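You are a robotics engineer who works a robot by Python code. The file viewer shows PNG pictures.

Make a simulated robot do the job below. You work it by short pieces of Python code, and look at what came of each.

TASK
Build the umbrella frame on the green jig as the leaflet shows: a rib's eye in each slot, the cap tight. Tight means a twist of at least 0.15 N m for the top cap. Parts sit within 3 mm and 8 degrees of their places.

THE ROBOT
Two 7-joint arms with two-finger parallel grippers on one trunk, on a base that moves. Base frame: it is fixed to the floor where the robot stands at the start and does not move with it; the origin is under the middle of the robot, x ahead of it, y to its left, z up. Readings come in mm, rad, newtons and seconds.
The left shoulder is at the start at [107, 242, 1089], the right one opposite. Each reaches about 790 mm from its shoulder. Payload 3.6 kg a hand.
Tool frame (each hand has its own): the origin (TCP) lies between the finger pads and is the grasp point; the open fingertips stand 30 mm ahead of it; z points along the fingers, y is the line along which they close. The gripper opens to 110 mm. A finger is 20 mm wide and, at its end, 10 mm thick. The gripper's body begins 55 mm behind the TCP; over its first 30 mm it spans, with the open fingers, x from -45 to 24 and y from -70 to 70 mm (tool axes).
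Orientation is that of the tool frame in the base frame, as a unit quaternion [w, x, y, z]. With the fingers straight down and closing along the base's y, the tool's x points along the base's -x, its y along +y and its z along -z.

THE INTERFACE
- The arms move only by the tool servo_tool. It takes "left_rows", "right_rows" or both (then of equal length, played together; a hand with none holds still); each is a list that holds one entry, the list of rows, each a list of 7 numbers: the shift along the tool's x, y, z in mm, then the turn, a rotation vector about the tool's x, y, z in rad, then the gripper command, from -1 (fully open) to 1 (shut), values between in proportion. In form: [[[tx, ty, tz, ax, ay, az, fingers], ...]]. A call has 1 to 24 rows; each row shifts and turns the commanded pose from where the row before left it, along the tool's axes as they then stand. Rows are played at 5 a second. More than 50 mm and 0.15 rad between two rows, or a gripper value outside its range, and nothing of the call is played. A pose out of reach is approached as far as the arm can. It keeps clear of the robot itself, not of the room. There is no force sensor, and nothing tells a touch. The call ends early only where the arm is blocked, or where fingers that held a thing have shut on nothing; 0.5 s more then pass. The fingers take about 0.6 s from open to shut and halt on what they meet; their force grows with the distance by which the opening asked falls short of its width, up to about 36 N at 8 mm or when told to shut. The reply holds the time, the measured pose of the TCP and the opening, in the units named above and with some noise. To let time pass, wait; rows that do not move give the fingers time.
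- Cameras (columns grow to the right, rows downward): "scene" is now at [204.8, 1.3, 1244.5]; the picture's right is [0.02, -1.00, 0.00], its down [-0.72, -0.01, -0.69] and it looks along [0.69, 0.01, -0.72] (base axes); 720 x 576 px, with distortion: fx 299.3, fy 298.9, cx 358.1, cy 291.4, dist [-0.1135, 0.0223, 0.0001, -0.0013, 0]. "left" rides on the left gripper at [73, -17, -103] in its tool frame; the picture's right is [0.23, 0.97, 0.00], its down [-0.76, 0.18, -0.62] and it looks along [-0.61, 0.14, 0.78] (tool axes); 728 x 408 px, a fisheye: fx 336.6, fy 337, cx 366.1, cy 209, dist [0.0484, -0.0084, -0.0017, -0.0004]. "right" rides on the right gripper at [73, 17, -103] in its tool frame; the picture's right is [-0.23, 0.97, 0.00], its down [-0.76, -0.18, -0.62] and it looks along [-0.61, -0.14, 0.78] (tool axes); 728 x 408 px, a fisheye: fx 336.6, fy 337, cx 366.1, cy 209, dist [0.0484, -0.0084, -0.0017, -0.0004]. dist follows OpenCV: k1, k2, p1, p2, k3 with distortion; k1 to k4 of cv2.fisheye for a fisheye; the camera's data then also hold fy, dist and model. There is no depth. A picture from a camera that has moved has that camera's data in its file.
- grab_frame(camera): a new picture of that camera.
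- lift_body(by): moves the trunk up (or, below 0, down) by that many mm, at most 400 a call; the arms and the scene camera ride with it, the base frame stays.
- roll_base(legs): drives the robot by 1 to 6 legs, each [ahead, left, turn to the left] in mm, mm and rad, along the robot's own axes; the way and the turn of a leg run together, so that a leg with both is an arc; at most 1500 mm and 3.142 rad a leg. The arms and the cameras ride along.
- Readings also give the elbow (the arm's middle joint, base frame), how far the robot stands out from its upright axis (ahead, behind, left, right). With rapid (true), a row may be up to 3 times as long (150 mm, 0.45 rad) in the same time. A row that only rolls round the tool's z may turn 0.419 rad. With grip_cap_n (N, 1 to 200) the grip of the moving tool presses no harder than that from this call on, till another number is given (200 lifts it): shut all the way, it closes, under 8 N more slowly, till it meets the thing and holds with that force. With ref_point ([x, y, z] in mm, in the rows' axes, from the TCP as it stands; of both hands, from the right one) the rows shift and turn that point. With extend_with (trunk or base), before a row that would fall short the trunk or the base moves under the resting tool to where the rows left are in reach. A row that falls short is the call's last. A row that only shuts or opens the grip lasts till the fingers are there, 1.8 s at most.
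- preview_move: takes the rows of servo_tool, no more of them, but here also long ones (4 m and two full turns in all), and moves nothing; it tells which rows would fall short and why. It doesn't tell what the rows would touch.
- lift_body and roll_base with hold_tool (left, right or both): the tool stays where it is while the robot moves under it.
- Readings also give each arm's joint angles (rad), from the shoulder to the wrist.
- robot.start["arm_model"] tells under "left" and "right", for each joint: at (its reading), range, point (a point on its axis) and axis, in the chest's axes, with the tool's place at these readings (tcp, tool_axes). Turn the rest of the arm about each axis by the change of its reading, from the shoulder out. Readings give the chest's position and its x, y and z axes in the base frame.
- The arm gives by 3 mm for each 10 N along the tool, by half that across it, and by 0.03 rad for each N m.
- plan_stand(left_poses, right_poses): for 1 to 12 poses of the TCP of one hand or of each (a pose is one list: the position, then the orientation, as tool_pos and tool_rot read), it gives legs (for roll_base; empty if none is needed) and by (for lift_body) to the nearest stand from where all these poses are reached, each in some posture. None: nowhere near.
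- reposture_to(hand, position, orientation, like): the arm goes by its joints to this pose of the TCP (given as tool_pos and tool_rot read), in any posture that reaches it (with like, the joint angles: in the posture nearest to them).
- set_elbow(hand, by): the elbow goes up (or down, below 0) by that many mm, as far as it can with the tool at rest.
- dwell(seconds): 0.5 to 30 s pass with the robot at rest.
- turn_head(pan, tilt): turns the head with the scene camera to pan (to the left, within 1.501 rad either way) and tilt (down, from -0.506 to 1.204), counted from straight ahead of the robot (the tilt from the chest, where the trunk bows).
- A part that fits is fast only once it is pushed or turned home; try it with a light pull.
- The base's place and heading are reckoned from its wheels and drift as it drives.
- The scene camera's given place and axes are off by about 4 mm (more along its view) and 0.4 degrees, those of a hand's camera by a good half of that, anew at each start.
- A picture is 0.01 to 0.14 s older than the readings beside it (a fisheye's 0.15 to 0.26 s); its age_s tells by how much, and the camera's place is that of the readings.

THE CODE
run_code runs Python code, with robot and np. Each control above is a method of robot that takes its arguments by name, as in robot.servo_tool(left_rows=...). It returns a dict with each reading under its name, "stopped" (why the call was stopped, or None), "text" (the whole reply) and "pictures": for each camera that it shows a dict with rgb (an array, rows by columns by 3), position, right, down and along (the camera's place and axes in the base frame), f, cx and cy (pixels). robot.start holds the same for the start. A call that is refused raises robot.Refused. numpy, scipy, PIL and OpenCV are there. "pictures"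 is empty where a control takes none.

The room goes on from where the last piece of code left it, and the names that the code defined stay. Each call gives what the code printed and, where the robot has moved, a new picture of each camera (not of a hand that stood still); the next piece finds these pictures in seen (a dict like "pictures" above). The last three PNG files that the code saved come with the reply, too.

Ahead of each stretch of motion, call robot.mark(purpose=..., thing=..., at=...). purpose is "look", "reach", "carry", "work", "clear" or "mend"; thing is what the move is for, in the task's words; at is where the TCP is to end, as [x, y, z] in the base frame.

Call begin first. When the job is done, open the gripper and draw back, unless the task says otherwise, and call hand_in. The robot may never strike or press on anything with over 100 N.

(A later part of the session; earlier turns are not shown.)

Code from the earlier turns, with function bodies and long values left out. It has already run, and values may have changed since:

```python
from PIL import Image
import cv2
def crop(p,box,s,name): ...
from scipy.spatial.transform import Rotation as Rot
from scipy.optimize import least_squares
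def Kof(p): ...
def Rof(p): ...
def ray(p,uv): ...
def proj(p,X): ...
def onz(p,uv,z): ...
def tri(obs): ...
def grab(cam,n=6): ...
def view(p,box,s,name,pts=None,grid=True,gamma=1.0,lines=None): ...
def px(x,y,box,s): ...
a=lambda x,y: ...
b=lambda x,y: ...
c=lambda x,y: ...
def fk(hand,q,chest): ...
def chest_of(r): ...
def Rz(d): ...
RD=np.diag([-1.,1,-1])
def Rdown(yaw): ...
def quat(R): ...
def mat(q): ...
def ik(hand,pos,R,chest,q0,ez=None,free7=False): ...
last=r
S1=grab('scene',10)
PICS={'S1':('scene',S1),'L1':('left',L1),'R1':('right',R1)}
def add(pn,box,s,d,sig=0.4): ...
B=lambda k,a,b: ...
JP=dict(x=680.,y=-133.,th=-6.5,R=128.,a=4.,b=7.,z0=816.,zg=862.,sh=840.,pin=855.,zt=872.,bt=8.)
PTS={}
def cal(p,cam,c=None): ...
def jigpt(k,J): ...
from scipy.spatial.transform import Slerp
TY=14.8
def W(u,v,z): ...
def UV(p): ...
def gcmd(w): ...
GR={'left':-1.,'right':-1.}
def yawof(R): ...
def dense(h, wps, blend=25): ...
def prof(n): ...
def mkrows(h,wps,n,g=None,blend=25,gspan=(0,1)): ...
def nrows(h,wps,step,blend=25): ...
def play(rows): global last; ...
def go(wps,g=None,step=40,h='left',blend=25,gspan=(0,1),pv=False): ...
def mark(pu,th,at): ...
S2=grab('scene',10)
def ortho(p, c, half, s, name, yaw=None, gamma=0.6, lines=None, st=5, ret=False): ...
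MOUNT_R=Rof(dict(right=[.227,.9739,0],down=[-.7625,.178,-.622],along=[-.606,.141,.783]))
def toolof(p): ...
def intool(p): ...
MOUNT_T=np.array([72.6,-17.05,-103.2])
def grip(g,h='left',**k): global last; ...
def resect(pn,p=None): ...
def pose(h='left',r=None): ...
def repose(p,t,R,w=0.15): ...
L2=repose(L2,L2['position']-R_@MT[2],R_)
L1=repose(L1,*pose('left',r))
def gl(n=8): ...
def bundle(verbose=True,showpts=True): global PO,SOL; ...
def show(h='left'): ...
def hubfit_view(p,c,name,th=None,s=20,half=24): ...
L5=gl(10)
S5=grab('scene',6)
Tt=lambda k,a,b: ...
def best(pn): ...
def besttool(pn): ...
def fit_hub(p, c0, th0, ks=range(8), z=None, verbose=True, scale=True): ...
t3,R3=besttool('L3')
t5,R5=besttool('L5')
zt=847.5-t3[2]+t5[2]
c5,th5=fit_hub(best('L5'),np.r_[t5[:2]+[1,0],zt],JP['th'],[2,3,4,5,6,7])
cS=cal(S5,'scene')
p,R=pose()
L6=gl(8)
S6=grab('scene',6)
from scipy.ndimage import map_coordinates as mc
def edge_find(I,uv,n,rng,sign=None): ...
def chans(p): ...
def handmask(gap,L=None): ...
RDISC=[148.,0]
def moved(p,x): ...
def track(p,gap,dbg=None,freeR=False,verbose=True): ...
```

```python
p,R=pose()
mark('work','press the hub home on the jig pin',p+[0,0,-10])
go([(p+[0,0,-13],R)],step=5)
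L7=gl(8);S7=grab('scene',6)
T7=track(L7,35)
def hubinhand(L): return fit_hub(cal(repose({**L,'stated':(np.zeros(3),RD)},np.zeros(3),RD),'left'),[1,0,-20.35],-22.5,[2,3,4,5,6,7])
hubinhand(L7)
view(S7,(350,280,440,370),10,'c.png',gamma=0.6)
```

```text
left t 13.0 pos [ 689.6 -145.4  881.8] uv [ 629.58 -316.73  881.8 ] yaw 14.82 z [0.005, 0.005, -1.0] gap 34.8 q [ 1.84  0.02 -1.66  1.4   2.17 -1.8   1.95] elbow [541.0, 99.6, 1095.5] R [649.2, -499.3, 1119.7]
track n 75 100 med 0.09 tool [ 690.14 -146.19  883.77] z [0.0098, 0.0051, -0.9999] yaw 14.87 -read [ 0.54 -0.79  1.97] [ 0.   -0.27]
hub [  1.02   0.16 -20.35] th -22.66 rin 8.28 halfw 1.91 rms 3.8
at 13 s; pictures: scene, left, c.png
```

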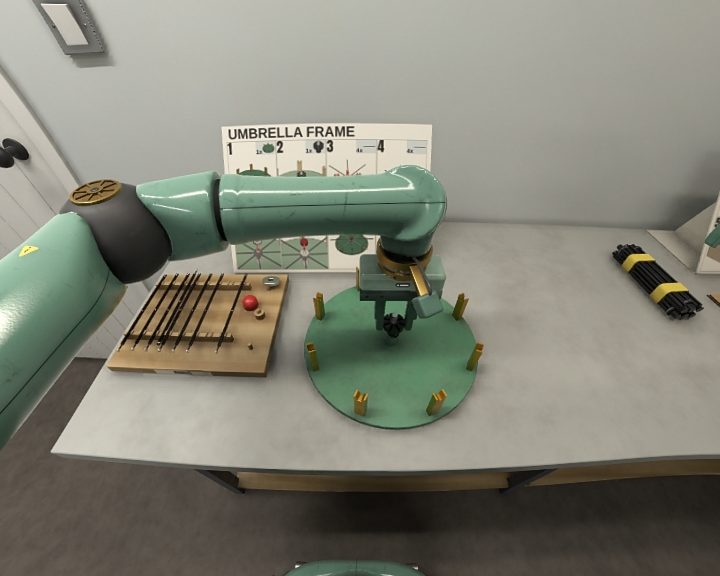

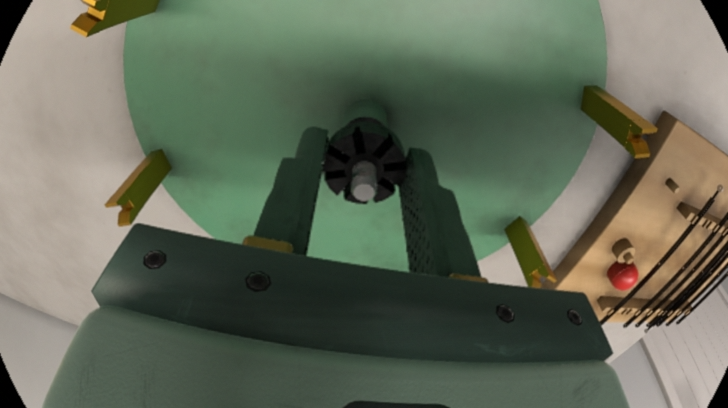

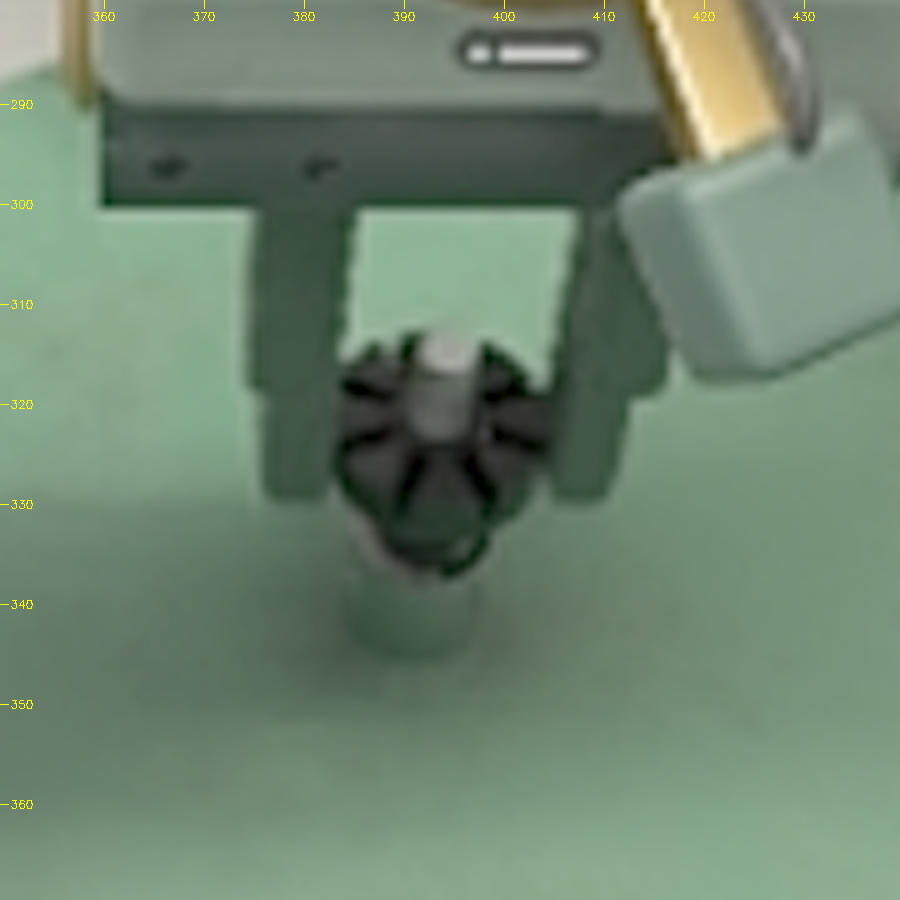

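```python
p,R=pose()
go([(p+[0,0,-4],R)],step=3)
L8=gl(8);S8=grab('scene',6)
T8=track(L8,35);hubinhand(L8)
view(S8,(350,280,440,370),10,'c.png',gamma=0.6)
```

```text
left t 13.8 pos [ 689.6 -145.3  881.8] uv [ 629.61 -316.63  881.8 ] yaw 14.82 z [0.005, 0.005, -1.0] gap 34.8 q [ 1.84  0.02 -1.66  1.4   2.17 -1.8   1.94] elbow [536.4, 101.7, 1089.5] R [649.1, -499.2, 1119.3]
track n 74 100 med 0.08 tool [ 690.26 -146.24  883.43] z [0.0089, 0.0036, -1.0] yaw 14.87 -read [ 0.66 -0.94  1.63] [ 0.   -0.28]
hub [  1.02   0.19 -20.35] th -22.64 rin 8.27 halfw 1.92 rms 3.7
at 14 s; pictures: scene, c.png
```

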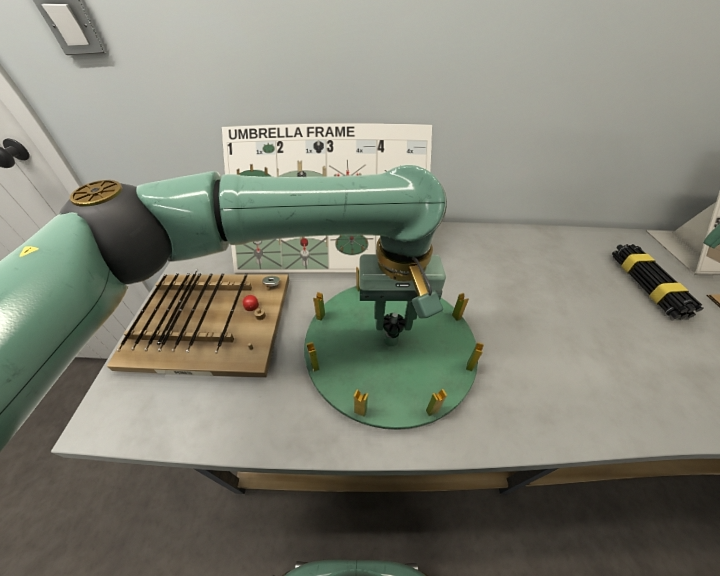

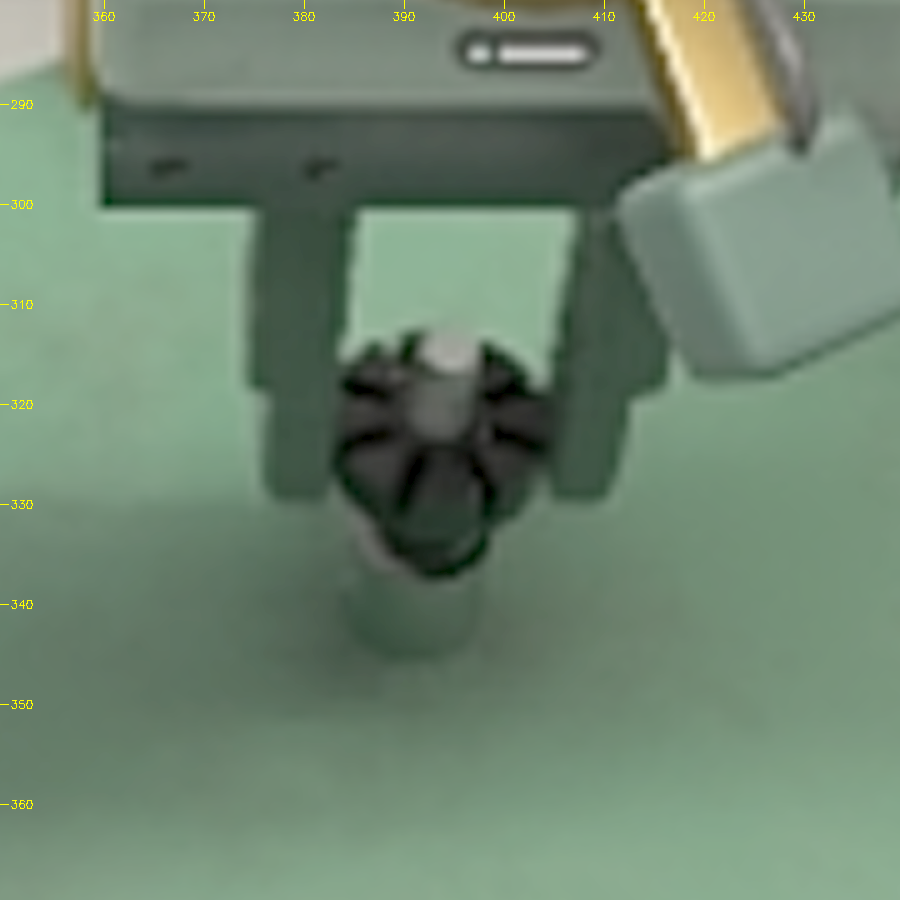

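```python
p,R=pose()
mark('work','check the hub with a light pull',p+[0,0,1.5])
go([(p+[0,0,6.3],R)],step=4)
L9=gl(8)
T9=track(L9,35);hubinhand(L9)
```

```text
left t 14.5 pos [ 690.5 -145.7  883.7] uv [ 630.37 -317.25  883.7 ] yaw 14.82 z [0.005, 0.007, -1.0] gap 34.8 q [ 1.85  0.02 -1.66  1.4   2.17 -1.81  1.95] elbow [538.3, 101.5, 1096.5] R [649.9, -499.3, 1119.1]
track n 74 100 med 0.08 tool [ 690.44 -146.24  883.5 ] z [0.0073, 0.0047, -1.0] yaw 14.89 -read [-0.06 -0.54 -0.2 ] [ 0.   -0.29]
hub [  1.01   0.18 -20.35] th -22.63 rin 8.29 halfw 1.92 rms 3.6
at 15 s; pictures: scene
```

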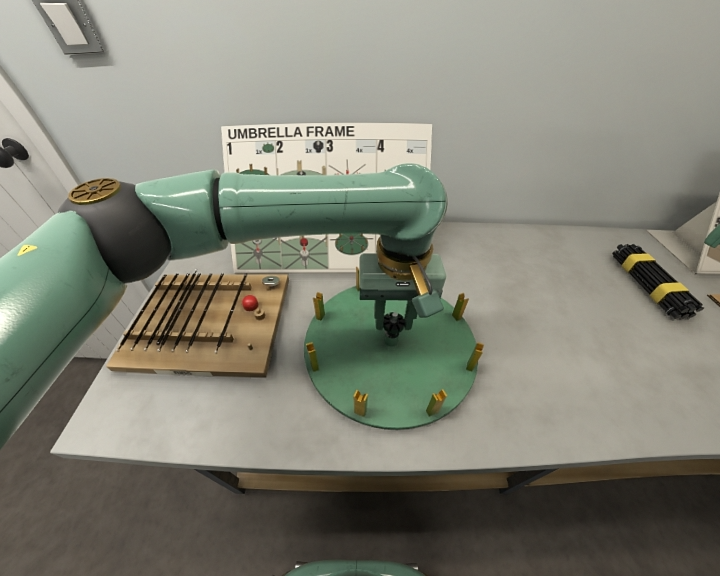

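```python
L9b=gl(8);S9=grab('scene',6); print(L9['age_s'],L9b['age_s'],S9['age_s'],L8['stated'][0],L9['stated'][0],L9b['stated'][0])
track(L9b,35)
def shift(A,B_,box):
    a_=A['rgb'][box[1]:box[3],box[0]:box[2]].astype(np.float32).mean(2); b_=B_['rgb'][box[1]:box[3],box[0]:box[2]].astype(np.float32).mean(2)
    w=np.eye(2,3,dtype=np.float32); cv2.findTransformECC(a_,b_,w,cv2.MOTION_TRANSLATION,(3,100,1e-6),None,3); return w[:,2]
for n_,bx in dict(hub=(385,308,404,332),body=(362,255,410,300),wrist=(395,160,450,215),post=(345,385,375,420)).items(): print(n_,shift(S7,S8,bx),shift(S8,S9,bx))
print(S7['position'],S8['position'],S9['position'],S2['position'])
view(S9,(350,280,440,370),10,'c.png',gamma=0.6)
```

```text
0.173 0.173 0.04 [ 689.38 -145.27  883.55] [ 687.6  -145.38  883.  ] [ 687.6  -145.38  883.  ]
track n 74 100 med 0.09 tool [ 690.43 -146.24  883.5 ] z [0.0074, 0.0047, -1.0] yaw 14.89 -read [-0.07 -0.54 -0.2 ] [ 0.   -0.29]
hub [ 0.09 -0.02] [-0.04 -0.41]
body [-0.04 -0.02] [ 0.12 -0.8 ]
wrist [-0.25  0.2 ] [ 0.4  -1.48]
post [ 0.14 -0.25] [-0.27  0.43]
[ 384.  -164.7 1243.8] [ 383.5 -164.7 1243.9] [ 384.7 -164.8 1243.5] [ 384.1 -164.8 1244.5]
at 15 s; pictures: c.png
```

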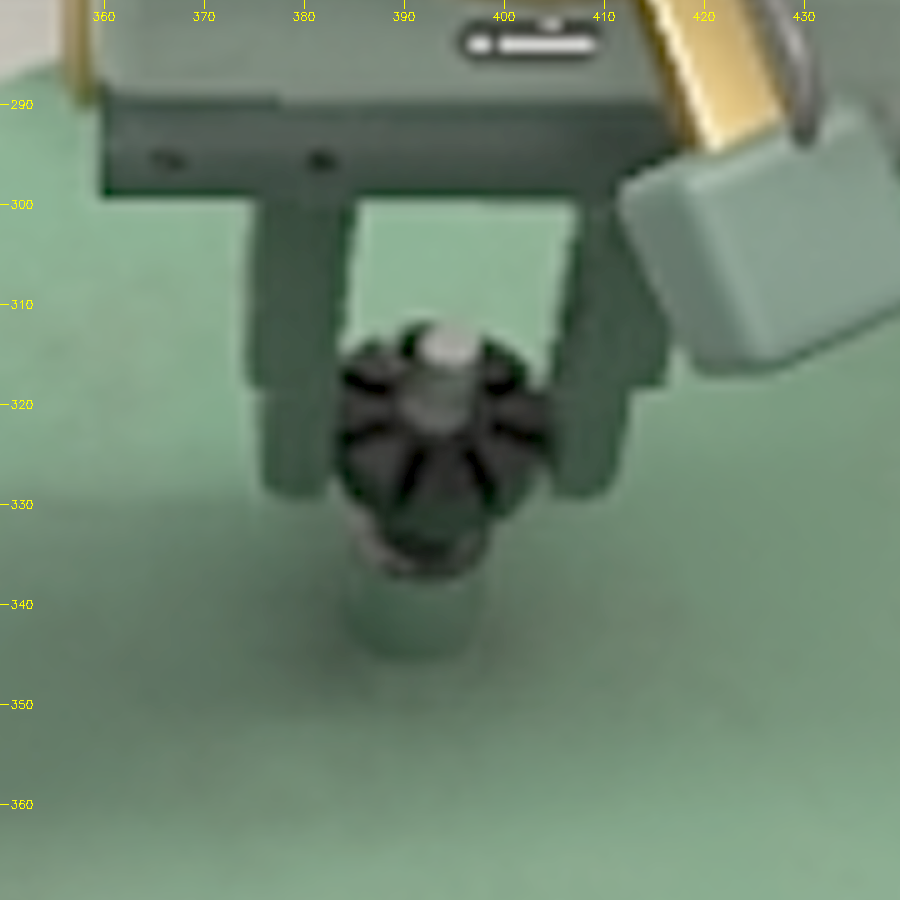

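```python
def go(wps,g=None,step=40,h='left',blend=25,gspan=(0,1),pv=False,rest=1):
    n=nrows(h,wps,step,blend); rows=mkrows(h,wps,n,g,blend,gspan)
    if pv: print(n,robot.preview_move(**{h+'_rows':[rows[:24]]})['text']); return
    rows+=[[0,0,0,0,0,0,rows[-1][6]]]*rest
    ok=play({h:rows}); show(h); return ok
p,R=pose()
mark('work','press the hub home on the jig pin',p+[0,0,-2])
play({'left':[[0,0,d_,0,0,0,1] for d_ in (3,3.5,3.3,0,-4,-3.5,0)]}); show()
L10=gl(8); T10=track(L10,35); hubinhand(L10)
```

```text
left t 16.0 pos [ 690.6 -145.9  882.4] uv [ 630.42 -317.47  882.4 ] yaw 14.95 z [0.006, 0.003, -1.0] gap 34.8 q [ 1.85  0.02 -1.66  1.4   2.17 -1.8   1.95] elbow [536.7, 98.4, 1096.3] R [649.6, -499.2, 1119.2]
track n 74 100 med 0.08 tool [ 690.38 -146.25  883.44] z [0.0068, 0.0034, -1.0] yaw 14.88 -read [-0.22 -0.35  1.04] [ 0.   -0.28]
hub [  1.     0.19 -20.35] th -22.59 rin 8.27 halfw 1.93 rms 3.8
at 16 s; pictures: scene
```

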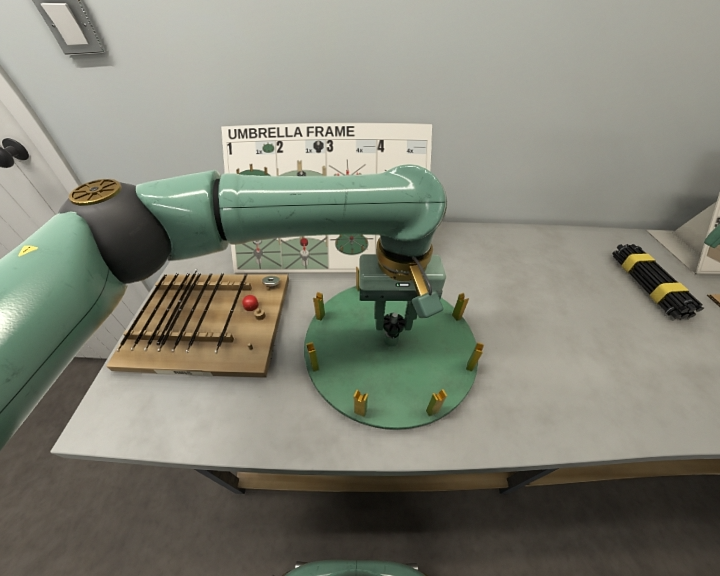

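```python
ps=[robot.grab_frame(camera='left')['pictures']['left'] for i in range(24)]
av=np.mean([q['rgb'].astype(np.float32) for q in ps],0)
Lx=dict(L10); Lx['rgb']=np.clip(av*5,0,255).astype(np.uint8)
view(Lx,(315,110,415,210),11,'a.png',gamma=0.6)
def side(p,o,yaw,s0,s1,h,s,gamma=0.6):
    d=Rz(yaw)@[1,0,0]; a,b=np.meshgrid(s0+(np.arange(int((s1-s0)*s))+.5)/s,h-(np.arange(int(2*h*s))+.5)/s)
    uv=proj(p,o+a.reshape(-1,1)*d+b.reshape(-1,1)*[0,0,1]).reshape(*a.shape,2).astype(np.float32)
    im=np.ascontiguousarray((255*(cv2.remap(p['rgb'],uv[...,0],uv[...,1],cv2.INTER_CUBIC)/255.)**gamma).astype(np.uint8))
    for i in range(int(s0//5)*5,int(s1),5):
        cv2.putText(im,str(i),(int((i-s0)*s)-6,12),0,0.4,(255,255,0),1)
        for j in range(-int(h//5)*5,int(h)+1,5): cv2.circle(im,(int((i-s0)*s),int((h-j)*s)),1,(0,255,255),-1)
    return im
ims=[side(best('L3'),PTS['eye6'],TY,-10,45,8,20),side(best('L3'),PTS['eye2'],TY,-10,45,8,20),side(cal(T10,'left'),PTS['eye8'],TY,-10,45,8,20)]
ims.append(ortho(best('L2'),PTS['eye8']+W(17.5,0,0),(8,27.5),20,None,yaw=TY+90))
Image.fromarray(np.vstack(ims)).save('b.png')
```

```text
at 16 s; pictures: a.png, b.png
```

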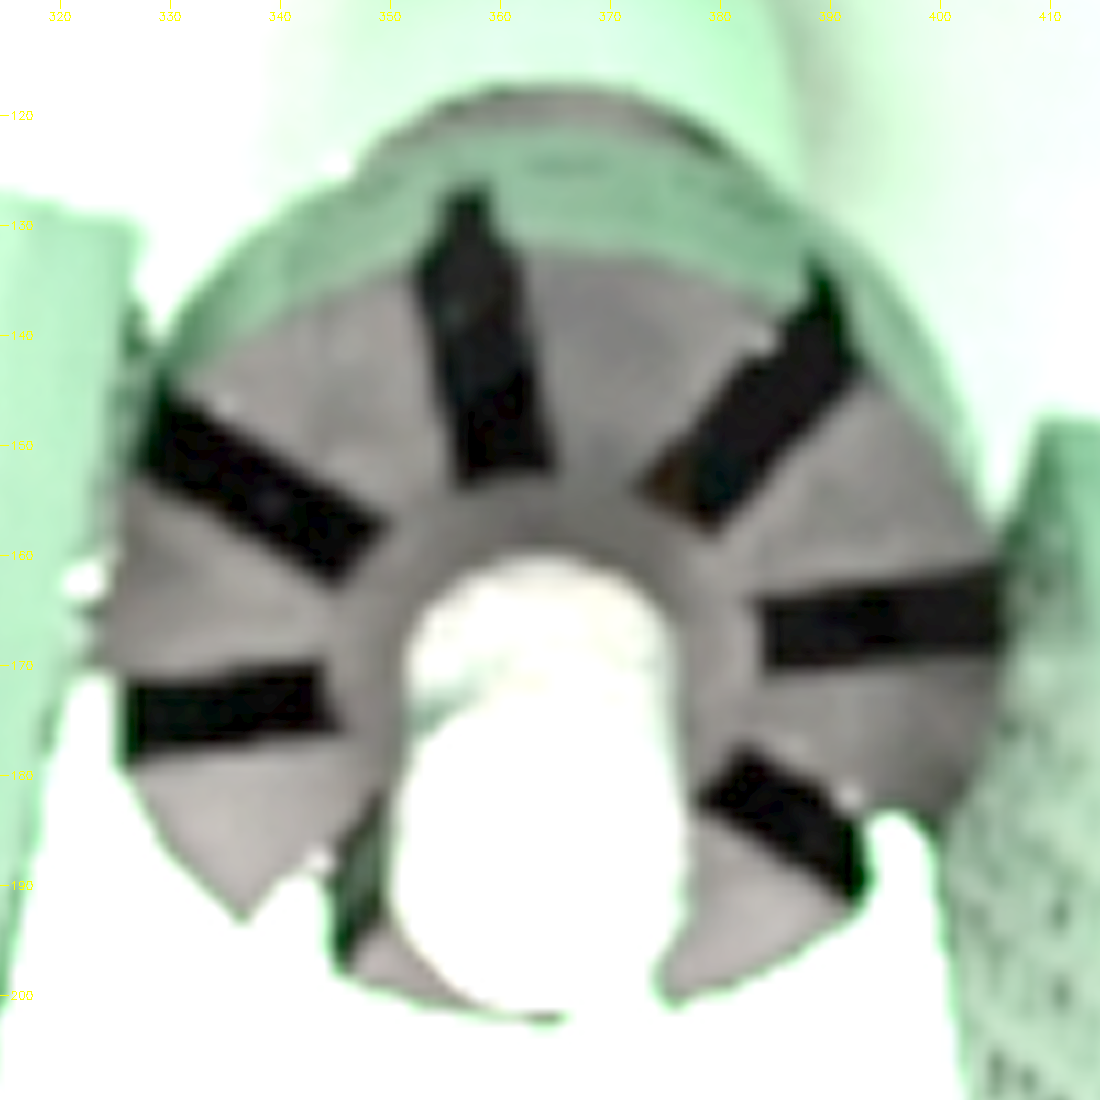

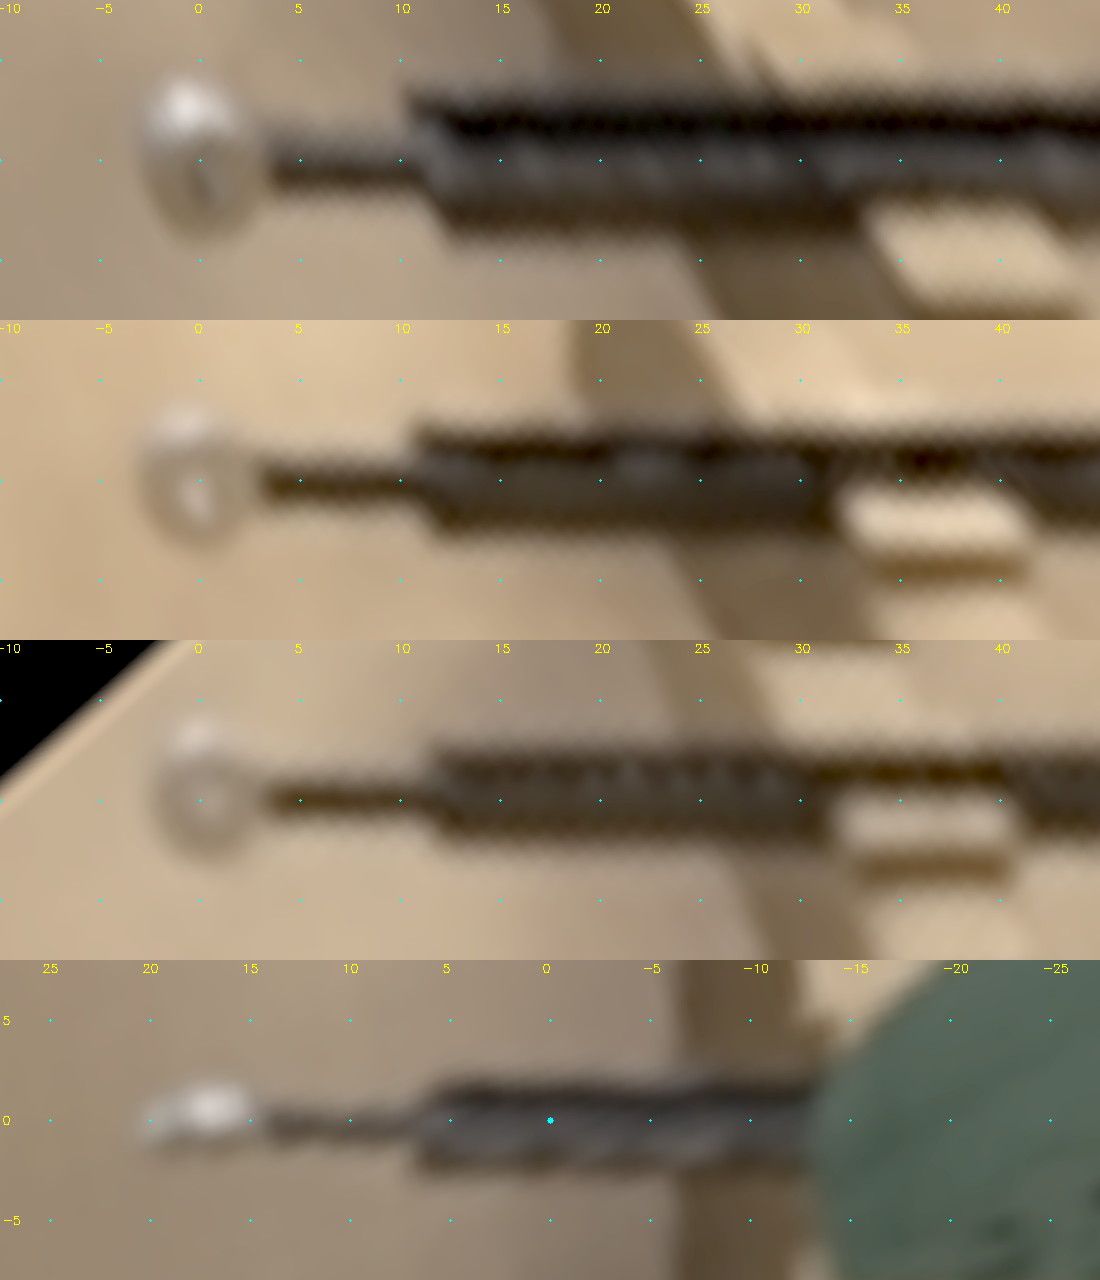

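```python
CMD=[toolof(T10)[0]+[0,0,-0.5],toolof(T10)[1]]
def dense(h,wps,blend=25):
    p,R=CMD if h=='left' else pose(h); Ps=[p]+[np.array(w[0],float) for w in wps]; Rs=[R]+[w[1] for w in wps]
    L=[max(np.linalg.norm(Ps[i+1]-Ps[i]),np.linalg.norm(Rot.from_matrix(Rs[i].T@Rs[i+1]).as_rotvec())*280,1e-3) for i in range(len(wps))]
    s=np.r_[0,np.cumsum(L)]; t=np.linspace(0,s[-1],1500)
    lin=lambda tt:np.array([np.interp(tt,s,np.array(Ps)[:,k]) for k in range(3)]).T
    X=lin(t)
    for i in range(1,len(wps)):
        b=min(blend,L[i-1]*0.5,L[i]*0.5); m=np.abs(t-s[i])<b; a=((t[m]-s[i]+b)/(2*b))[:,None]
        X[m]=(1-a)**2*lin(s[i]-b)+2*a*(1-a)*Ps[i]+a**2*lin(s[i]+b)
    return t,X,Slerp(s,Rot.from_matrix(Rs))
def plan(wps,h='left',step=40,blend=25,v0=12,v1=7,acc=11):
    t,X,sl=dense(h,wps,blend); S=t[-1]
    v=np.minimum(step,np.minimum(np.sqrt((v0/2)**2+2*acc*t),np.sqrt((v1/2)**2+2*acc*0.7*(S-t))))
    T=np.r_[0,np.cumsum(np.diff(t)/(0.5*(v[1:]+v[:-1])))]; n=max(1,int(np.ceil(T[-1])))
    tt=np.clip(np.interp(np.linspace(0,T[-1],n+1),T,t),0,S)
    Pq=np.array([np.interp(tt,t,X[:,k]) for k in range(3)]).T; Rq=sl(tt).as_matrix()
    return [[float(v_) for v_ in np.r_[Rq[i].T@(Pq[i+1]-Pq[i]),Rot.from_matrix(Rq[i].T@Rq[i+1]).as_rotvec(),GR[h]]] for i in range(n)],Pq
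def play(rows,**k):
    global last
    n=len(next(iter(rows.values())))
    for i in range(0,n,24):
        last=robot.servo_tool(**{h+'_rows':[[[float(v) for v in x] for x in r[i:i+24]]] for h,r in rows.items()},**k)
        for h,r in rows.items():
            GR[h]=r[i:i+24][-1][6]
            if h=='left':
                for x in r[i:i+24]: CMD[0]=CMD[0]+CMD[1]@np.array(x[:3],float); CMD[1]=CMD[1]@Rot.from_rotvec(x[3:6]).as_matrix()
        if last['stopped']: print('STOPPED',last['text']); raise RuntimeError(last['stopped'])
    return True
def go(wps,g=None,h='left',gspan=(0,1),pv=False,rest=1,pre=[],**k):
    rows,Pq=plan(wps,h,**k); n=len(rows); g0=pre[-1][6] if pre else GR[h]; g=g0 if g is None else g
    for i,x in enumerate(rows): x[6]=float(g0+(g-g0)*np.clip(((i+1)/n-gspan[0])/(gspan[1]-gspan[0]),0,1))
    if pv:
        print(n,robot.preview_move(**{h+'_rows':[rows[:24]]})['text']); return Pq
    rows=pre+rows+[[0,0,0,0,0,0,rows[-1][6]]]*rest
    play({h:rows}); show(h)
def show(h='left'):
    p,R=pose(h)
    print(h,'t',last['time_s'],'pos',p,'uv',UV(p),'yaw %.2f'%yawof(R),'z',R[:,2].round(3).tolist(),'gap',last[h+'_finger_gap'],'q',np.array(last[h+'_joint angles']),'elbow',last[h+'_elbow'],'read-cmd',p-CMD[0])
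def fit_rib(p,e0,yaw,srange=(13,27),name=None,verbose=True,half=6):
    g=cv2.GaussianBlur(p['rgb'][...,1].astype(np.float32),(0,0),0.5); e=np.array(e0,float)
    for it in range(3):
        R=Rz(yaw); ss=np.arange(srange[0]+(2 if it==0 else 0),srange[1],0.5); ww=np.arange(-half,half+.01,0.1); a,b=np.meshgrid(ss,ww,indexing='ij')
        smp=lambda a,b:mc(g,proj(p,e+np.c_[a.ravel(),b.ravel(),0*a.ravel()]@R.T).T[::-1],order=1).reshape(a.shape)
        I=smp(a,b); cs=[];ws=[]
        for row in I:
            bl,br=row[:6].mean(),row[-6:].mean(); lo=np.percentile(row,12)
            i=np.argmax(row<(bl+lo)/2); j=len(row)-1-np.argmax(row[::-1]<(br+lo)/2); cs.append((ww[i]+ww[j])/2);ws.append(ww[j]-ww[i])
        cs=np.array(cs); c=np.median(cs); sl_=np.polyfit(ss,cs,1)[0]
        e=e+R@[0,c,0]
        s2=np.arange(6,17,0.1); a,b=np.meshgrid(s2,[-1.6,-1.4,1.4,1.6],indexing='ij'); v=smp(a,b).mean(1); d=-np.gradient(v); w=np.clip(d-0.5*d.max(),0,None); sh=(w*s2).sum()/w.sum()
        e=e+R@[sh-11.0,0,0]
    if verbose: print('rib eye',e,'uv',UV(e),'width %.2f slope %.2f deg scatter %.2f'%(np.median(ws),np.degrees(sl_),cs.std()))
    if name: ortho(p,e+R@[20,0,0],(14,32),18,name,yaw=yaw+90,lines=riblines(e,yaw))
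    return e
def riblines(e,yaw):
    R=Rz(yaw); return [[e+R@[a,b,0] for a,b in L] for L in ([(-3.2,-1),(-3.2,1),(3.2,1),(3.2,-1),(-3.2,-1)],[(50,2),(11,2),(11,-2),(50,-2)])]
fit_rib(best('L2'),PTS['eye8'],TY,(13,23))
ZR=836.4; ZG=24.; SG=55.; ZT=925.
def ribgrasp(n,s=SG): return np.r_[PTS['eye%d'%n][:2],ZR+ZG]+W(s,0,0)
gp=ribgrasp(8); p=CMD[0]
mark('clear','hub',np.r_[p[:2],ZT])
grip(gcmd(46))
mark('reach','rib',gp)
go([(np.r_[p[:2],ZT],CMD[1]),(np.r_[gp[:2],ZT-5],Rdown(TY)),(gp,Rdown(TY))],g=gcmd(15),gspan=(0.3,0.65))
LA=gl(8); e=fit_rib(cal(LA,'left'),np.r_[PTS['eye8'][:2],ZR],TY,(13,23),'a.png'); t,R=toolof(LA); print('eye in tool',R.T@(e-t))
TA=track(LA,15)
```

```text
rib eye [574.5  119.1  836.28] uv [585.87 -31.61 836.28] width 4.90 slope -0.71 deg scatter 0.06
left t 16.6 pos [ 690.7 -147.1  883.5] uv [ 630.21 -318.66  883.5 ] yaw 14.95 z [0.005, 0.005, -1.0] gap 45.6 q [ 1.85  0.02 -1.66  1.39  2.17 -1.8   1.94] elbow [540.2, 98.3, 1094.2] read-cmd [ 0.32 -0.85  0.56]
left t 19.8 pos [627.9 134.  859.2] uv [641.3  -30.84 859.2 ] yaw 14.82 z [-0.002, -0.0, -1.0] gap 15.2 q [ 1.75  0.85 -1.61  1.85  2.08 -1.81  1.58] elbow [399.8, 308.5, 1072.3] read-cmd [ 0.19  0.48 -1.2 ]
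rib eye [574.3  118.47 836.4 ] uv [585.51 -32.16 836.4 ] width 3.85 slope 0.67 deg scatter 0.06
eye in tool [55.56 -1.19 22.77]
track n 52 67 med 0.28 tool [627.66 134.23 865.35] z [-0.019, -0.0012, -0.9998] yaw 14.89 -read [-0.24  0.23  6.15] [ 0.   -0.34]
at 20 s; pictures: scene, left, a.png
```

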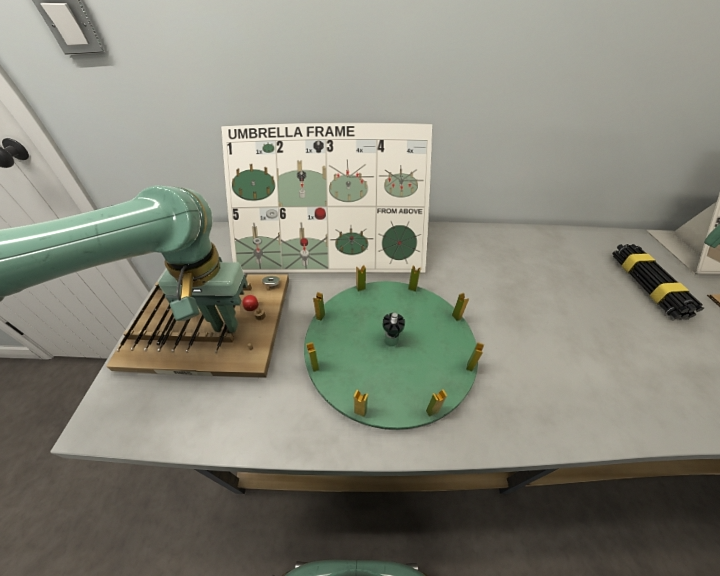

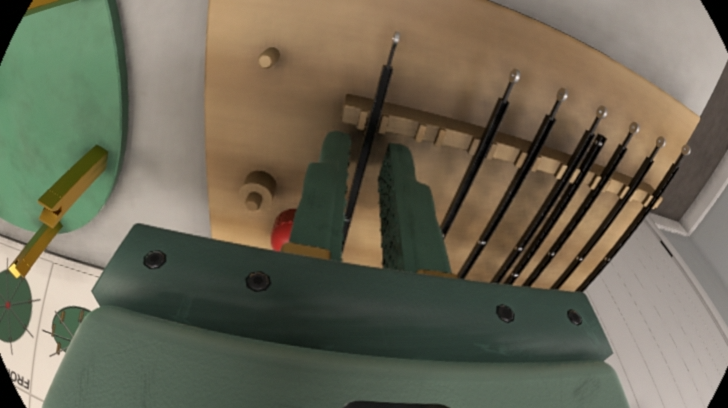

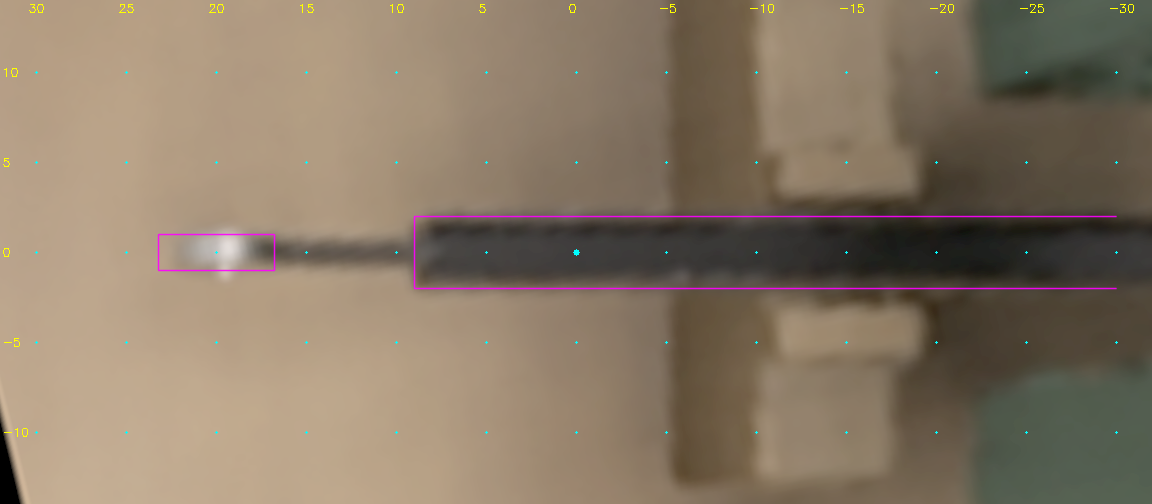

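```python
play({'left':[[0,-1.1,0,0,0,0,GR['left']],[0,0,0,0,0,0,1]]}); show()
LA=gl(10); cA=cal(LA,'left'); e=fit_rib(cA,np.r_[PTS['eye8'][:2],ZR],TY,(13,23),'a.png'); t,R=toolof(LA); print('eye in tool',R.T@(e-t))
for n in (6,5,3,2): 
    e_=fit_rib(cA,np.r_[PTS['eye%d'%n][:2],ZR],TY,(13,23),half=8,verbose=False); e2=fit_rib(best('L2'),np.r_[PTS['eye%d'%n][:2],ZR],TY,(13,23),half=8,verbose=False); print(n,UV(e_-e2),UV(e_-cA['position']))
print(Rof(L2).shape)
# leaflet corners
a=lambda x,y:px(x,y,(218,120),6)
view(L1,(15,160,135,380),5,'b.png',gamma=1.5)
cS2=cal(S2,'scene'); print(UV(onz(cS2,a(1243,916),805.5)),UV(onz(cal(S1,'scene'),px(880,88,(100,260),6.5),805.5)))
```

```text
left t 20.4 pos [628.4 133.7 859.6] uv [641.7  -31.26 859.6 ] yaw 14.82 z [-0.002, -0.0, -1.0] gap 2.9 q [ 1.75  0.84 -1.61  1.84  2.08 -1.82  1.58] elbow [399.6, 308.1, 1070.6] read-cmd [ 0.41  1.25 -0.8 ]
rib eye [575.12 119.75 836.4 ] uv [586.62 -31.13 836.4 ] width 3.90 slope -0.85 deg scatter 0.07
eye in tool [54.93  0.01 23.3 ]
6 [ 0.47 -0.43  0.  ] [  18.67   66.   -126.07]
5 [ 0.75 -0.65  0.  ] [  18.77   90.97 -126.07]
3 [ 0.57 -1.03  0.  ] [  18.98  140.96 -126.07]
2 [ 0.53 -1.23  0.  ] [  18.78  165.85 -126.07]
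(3, 3)
[ 812.   -404.26  805.5 ] [807.2  11.9 805.5]
at 20 s; pictures: scene, left, a.png, b.png
```

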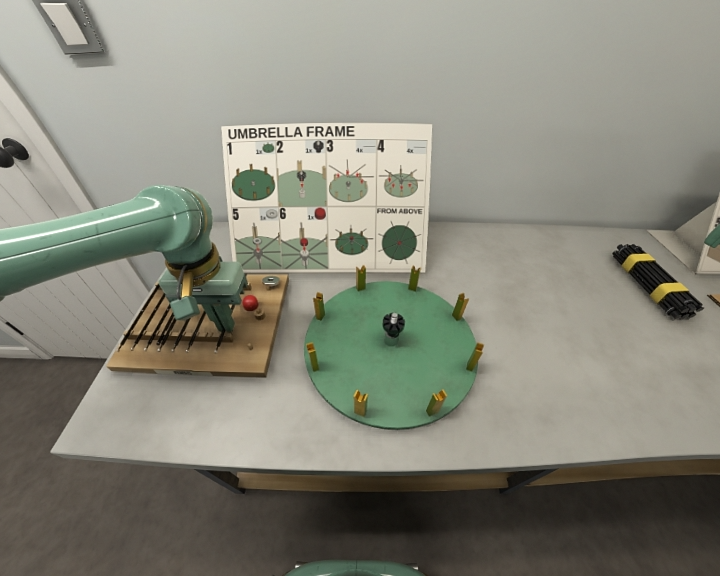

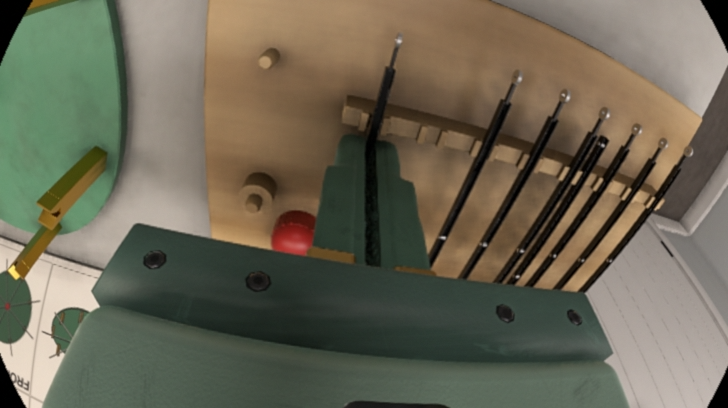

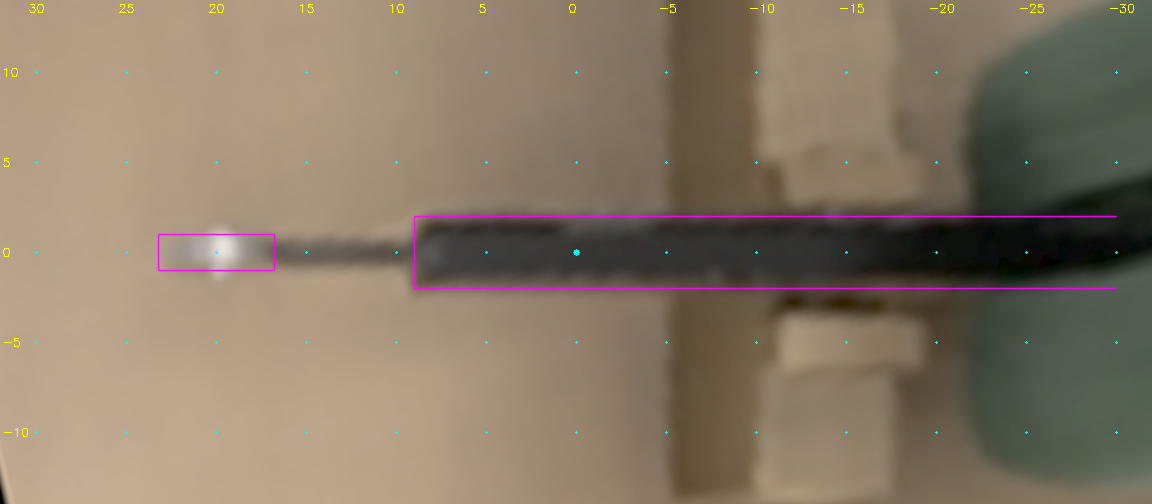

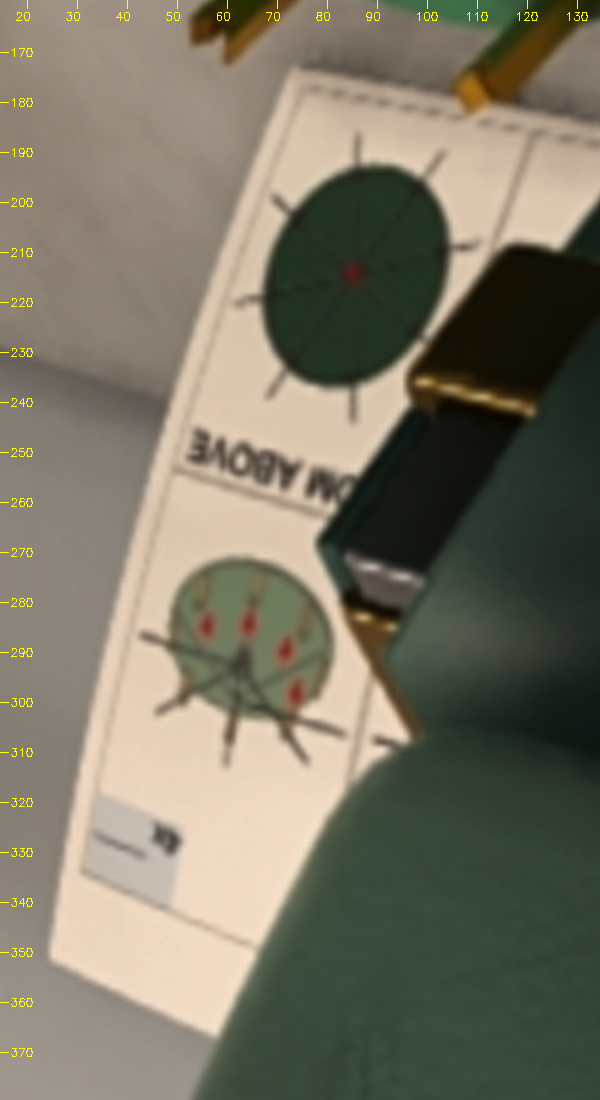

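```python
print('leaflet top right',UV(tri([(cS2,a(1286,30)),(best('L1'),px(48,958,(15,160),5))])[0]),'bottom right',UV(tri([(cS2,a(1243,916)),(best('L1'),px(291,67,(15,160),5))])[0]))
EYE=np.array([54.8,0.13,24.3]); HUB=np.array([691.1,-145.75,863.1]); REYE=12.1; ZF=859.1; ZH=871.5
def slotpose(k,z,eye=None,flip=False):
    th=JP['th']+45*k; R=Rdown(th+(180 if flip else 0)); e=np.r_[HUB[:2],z]+Rz(th)@[REYE,0,0]
    return e-R@(EYE if eye is None else eye),R
def carry(k,yaw0=TY,flip=False,pv=False):
    # k may be negative: the hand turns that way round
    th=JP['th']+45*k+(180 if flip else 0); p=CMD[0]; q,R=slotpose(k,ZH,flip=flip)
    if not pv: mark('carry','rib: eye into its slot in the hub',slotpose(k,ZF,flip=flip)[0])
    a_=np.r_[p[:2],ZT-5]; b_=np.r_[q[:2],ZT-5]; m=max(1,int(np.ceil(abs(th-yaw0)/100)))
    w=[(a_,CMD[1])]+[(a_+(b_-a_)*(i+1)/m,Rdown(yaw0+(th-yaw0)*(i+1)/m)) for i in range(m)]+[(q,R)]
    return go(w,pv=pv,blend=22)
carry(1)
LB=gl(10); TB=track(LB,3,'b.png'); print('cmd',CMD[0])
view(LB,(340,0,460,100),10,'a.png',gamma=0.55)
```

```text
leaflet top right [ 963.17 -404.31 1065.54] bottom right [ 812.3  -404.34  806.32]
left t 23.6 pos [ 745.  -105.2  896.3] uv [ 693.41 -292.02  896.3 ] yaw 37.09 z [-0.008, -0.001, -1.0] gap 2.9 q [ 1.88  0.01 -1.68  1.14  2.24 -1.81  2.08] elbow [540.6, 94.5, 1104.3] read-cmd [0.65 0.06 0.5 ]
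track n 86 89 med 0.11 tool [ 745.5  -105.45  895.83] z [-0.005, -0.0005, -1.0] yaw 36.96 -read [ 0.5  -0.25 -0.47] [ 0.   -0.26]
cmd [ 744.35 -105.26  895.8 ]
at 24 s; pictures: scene, left, b.png, a.png
```

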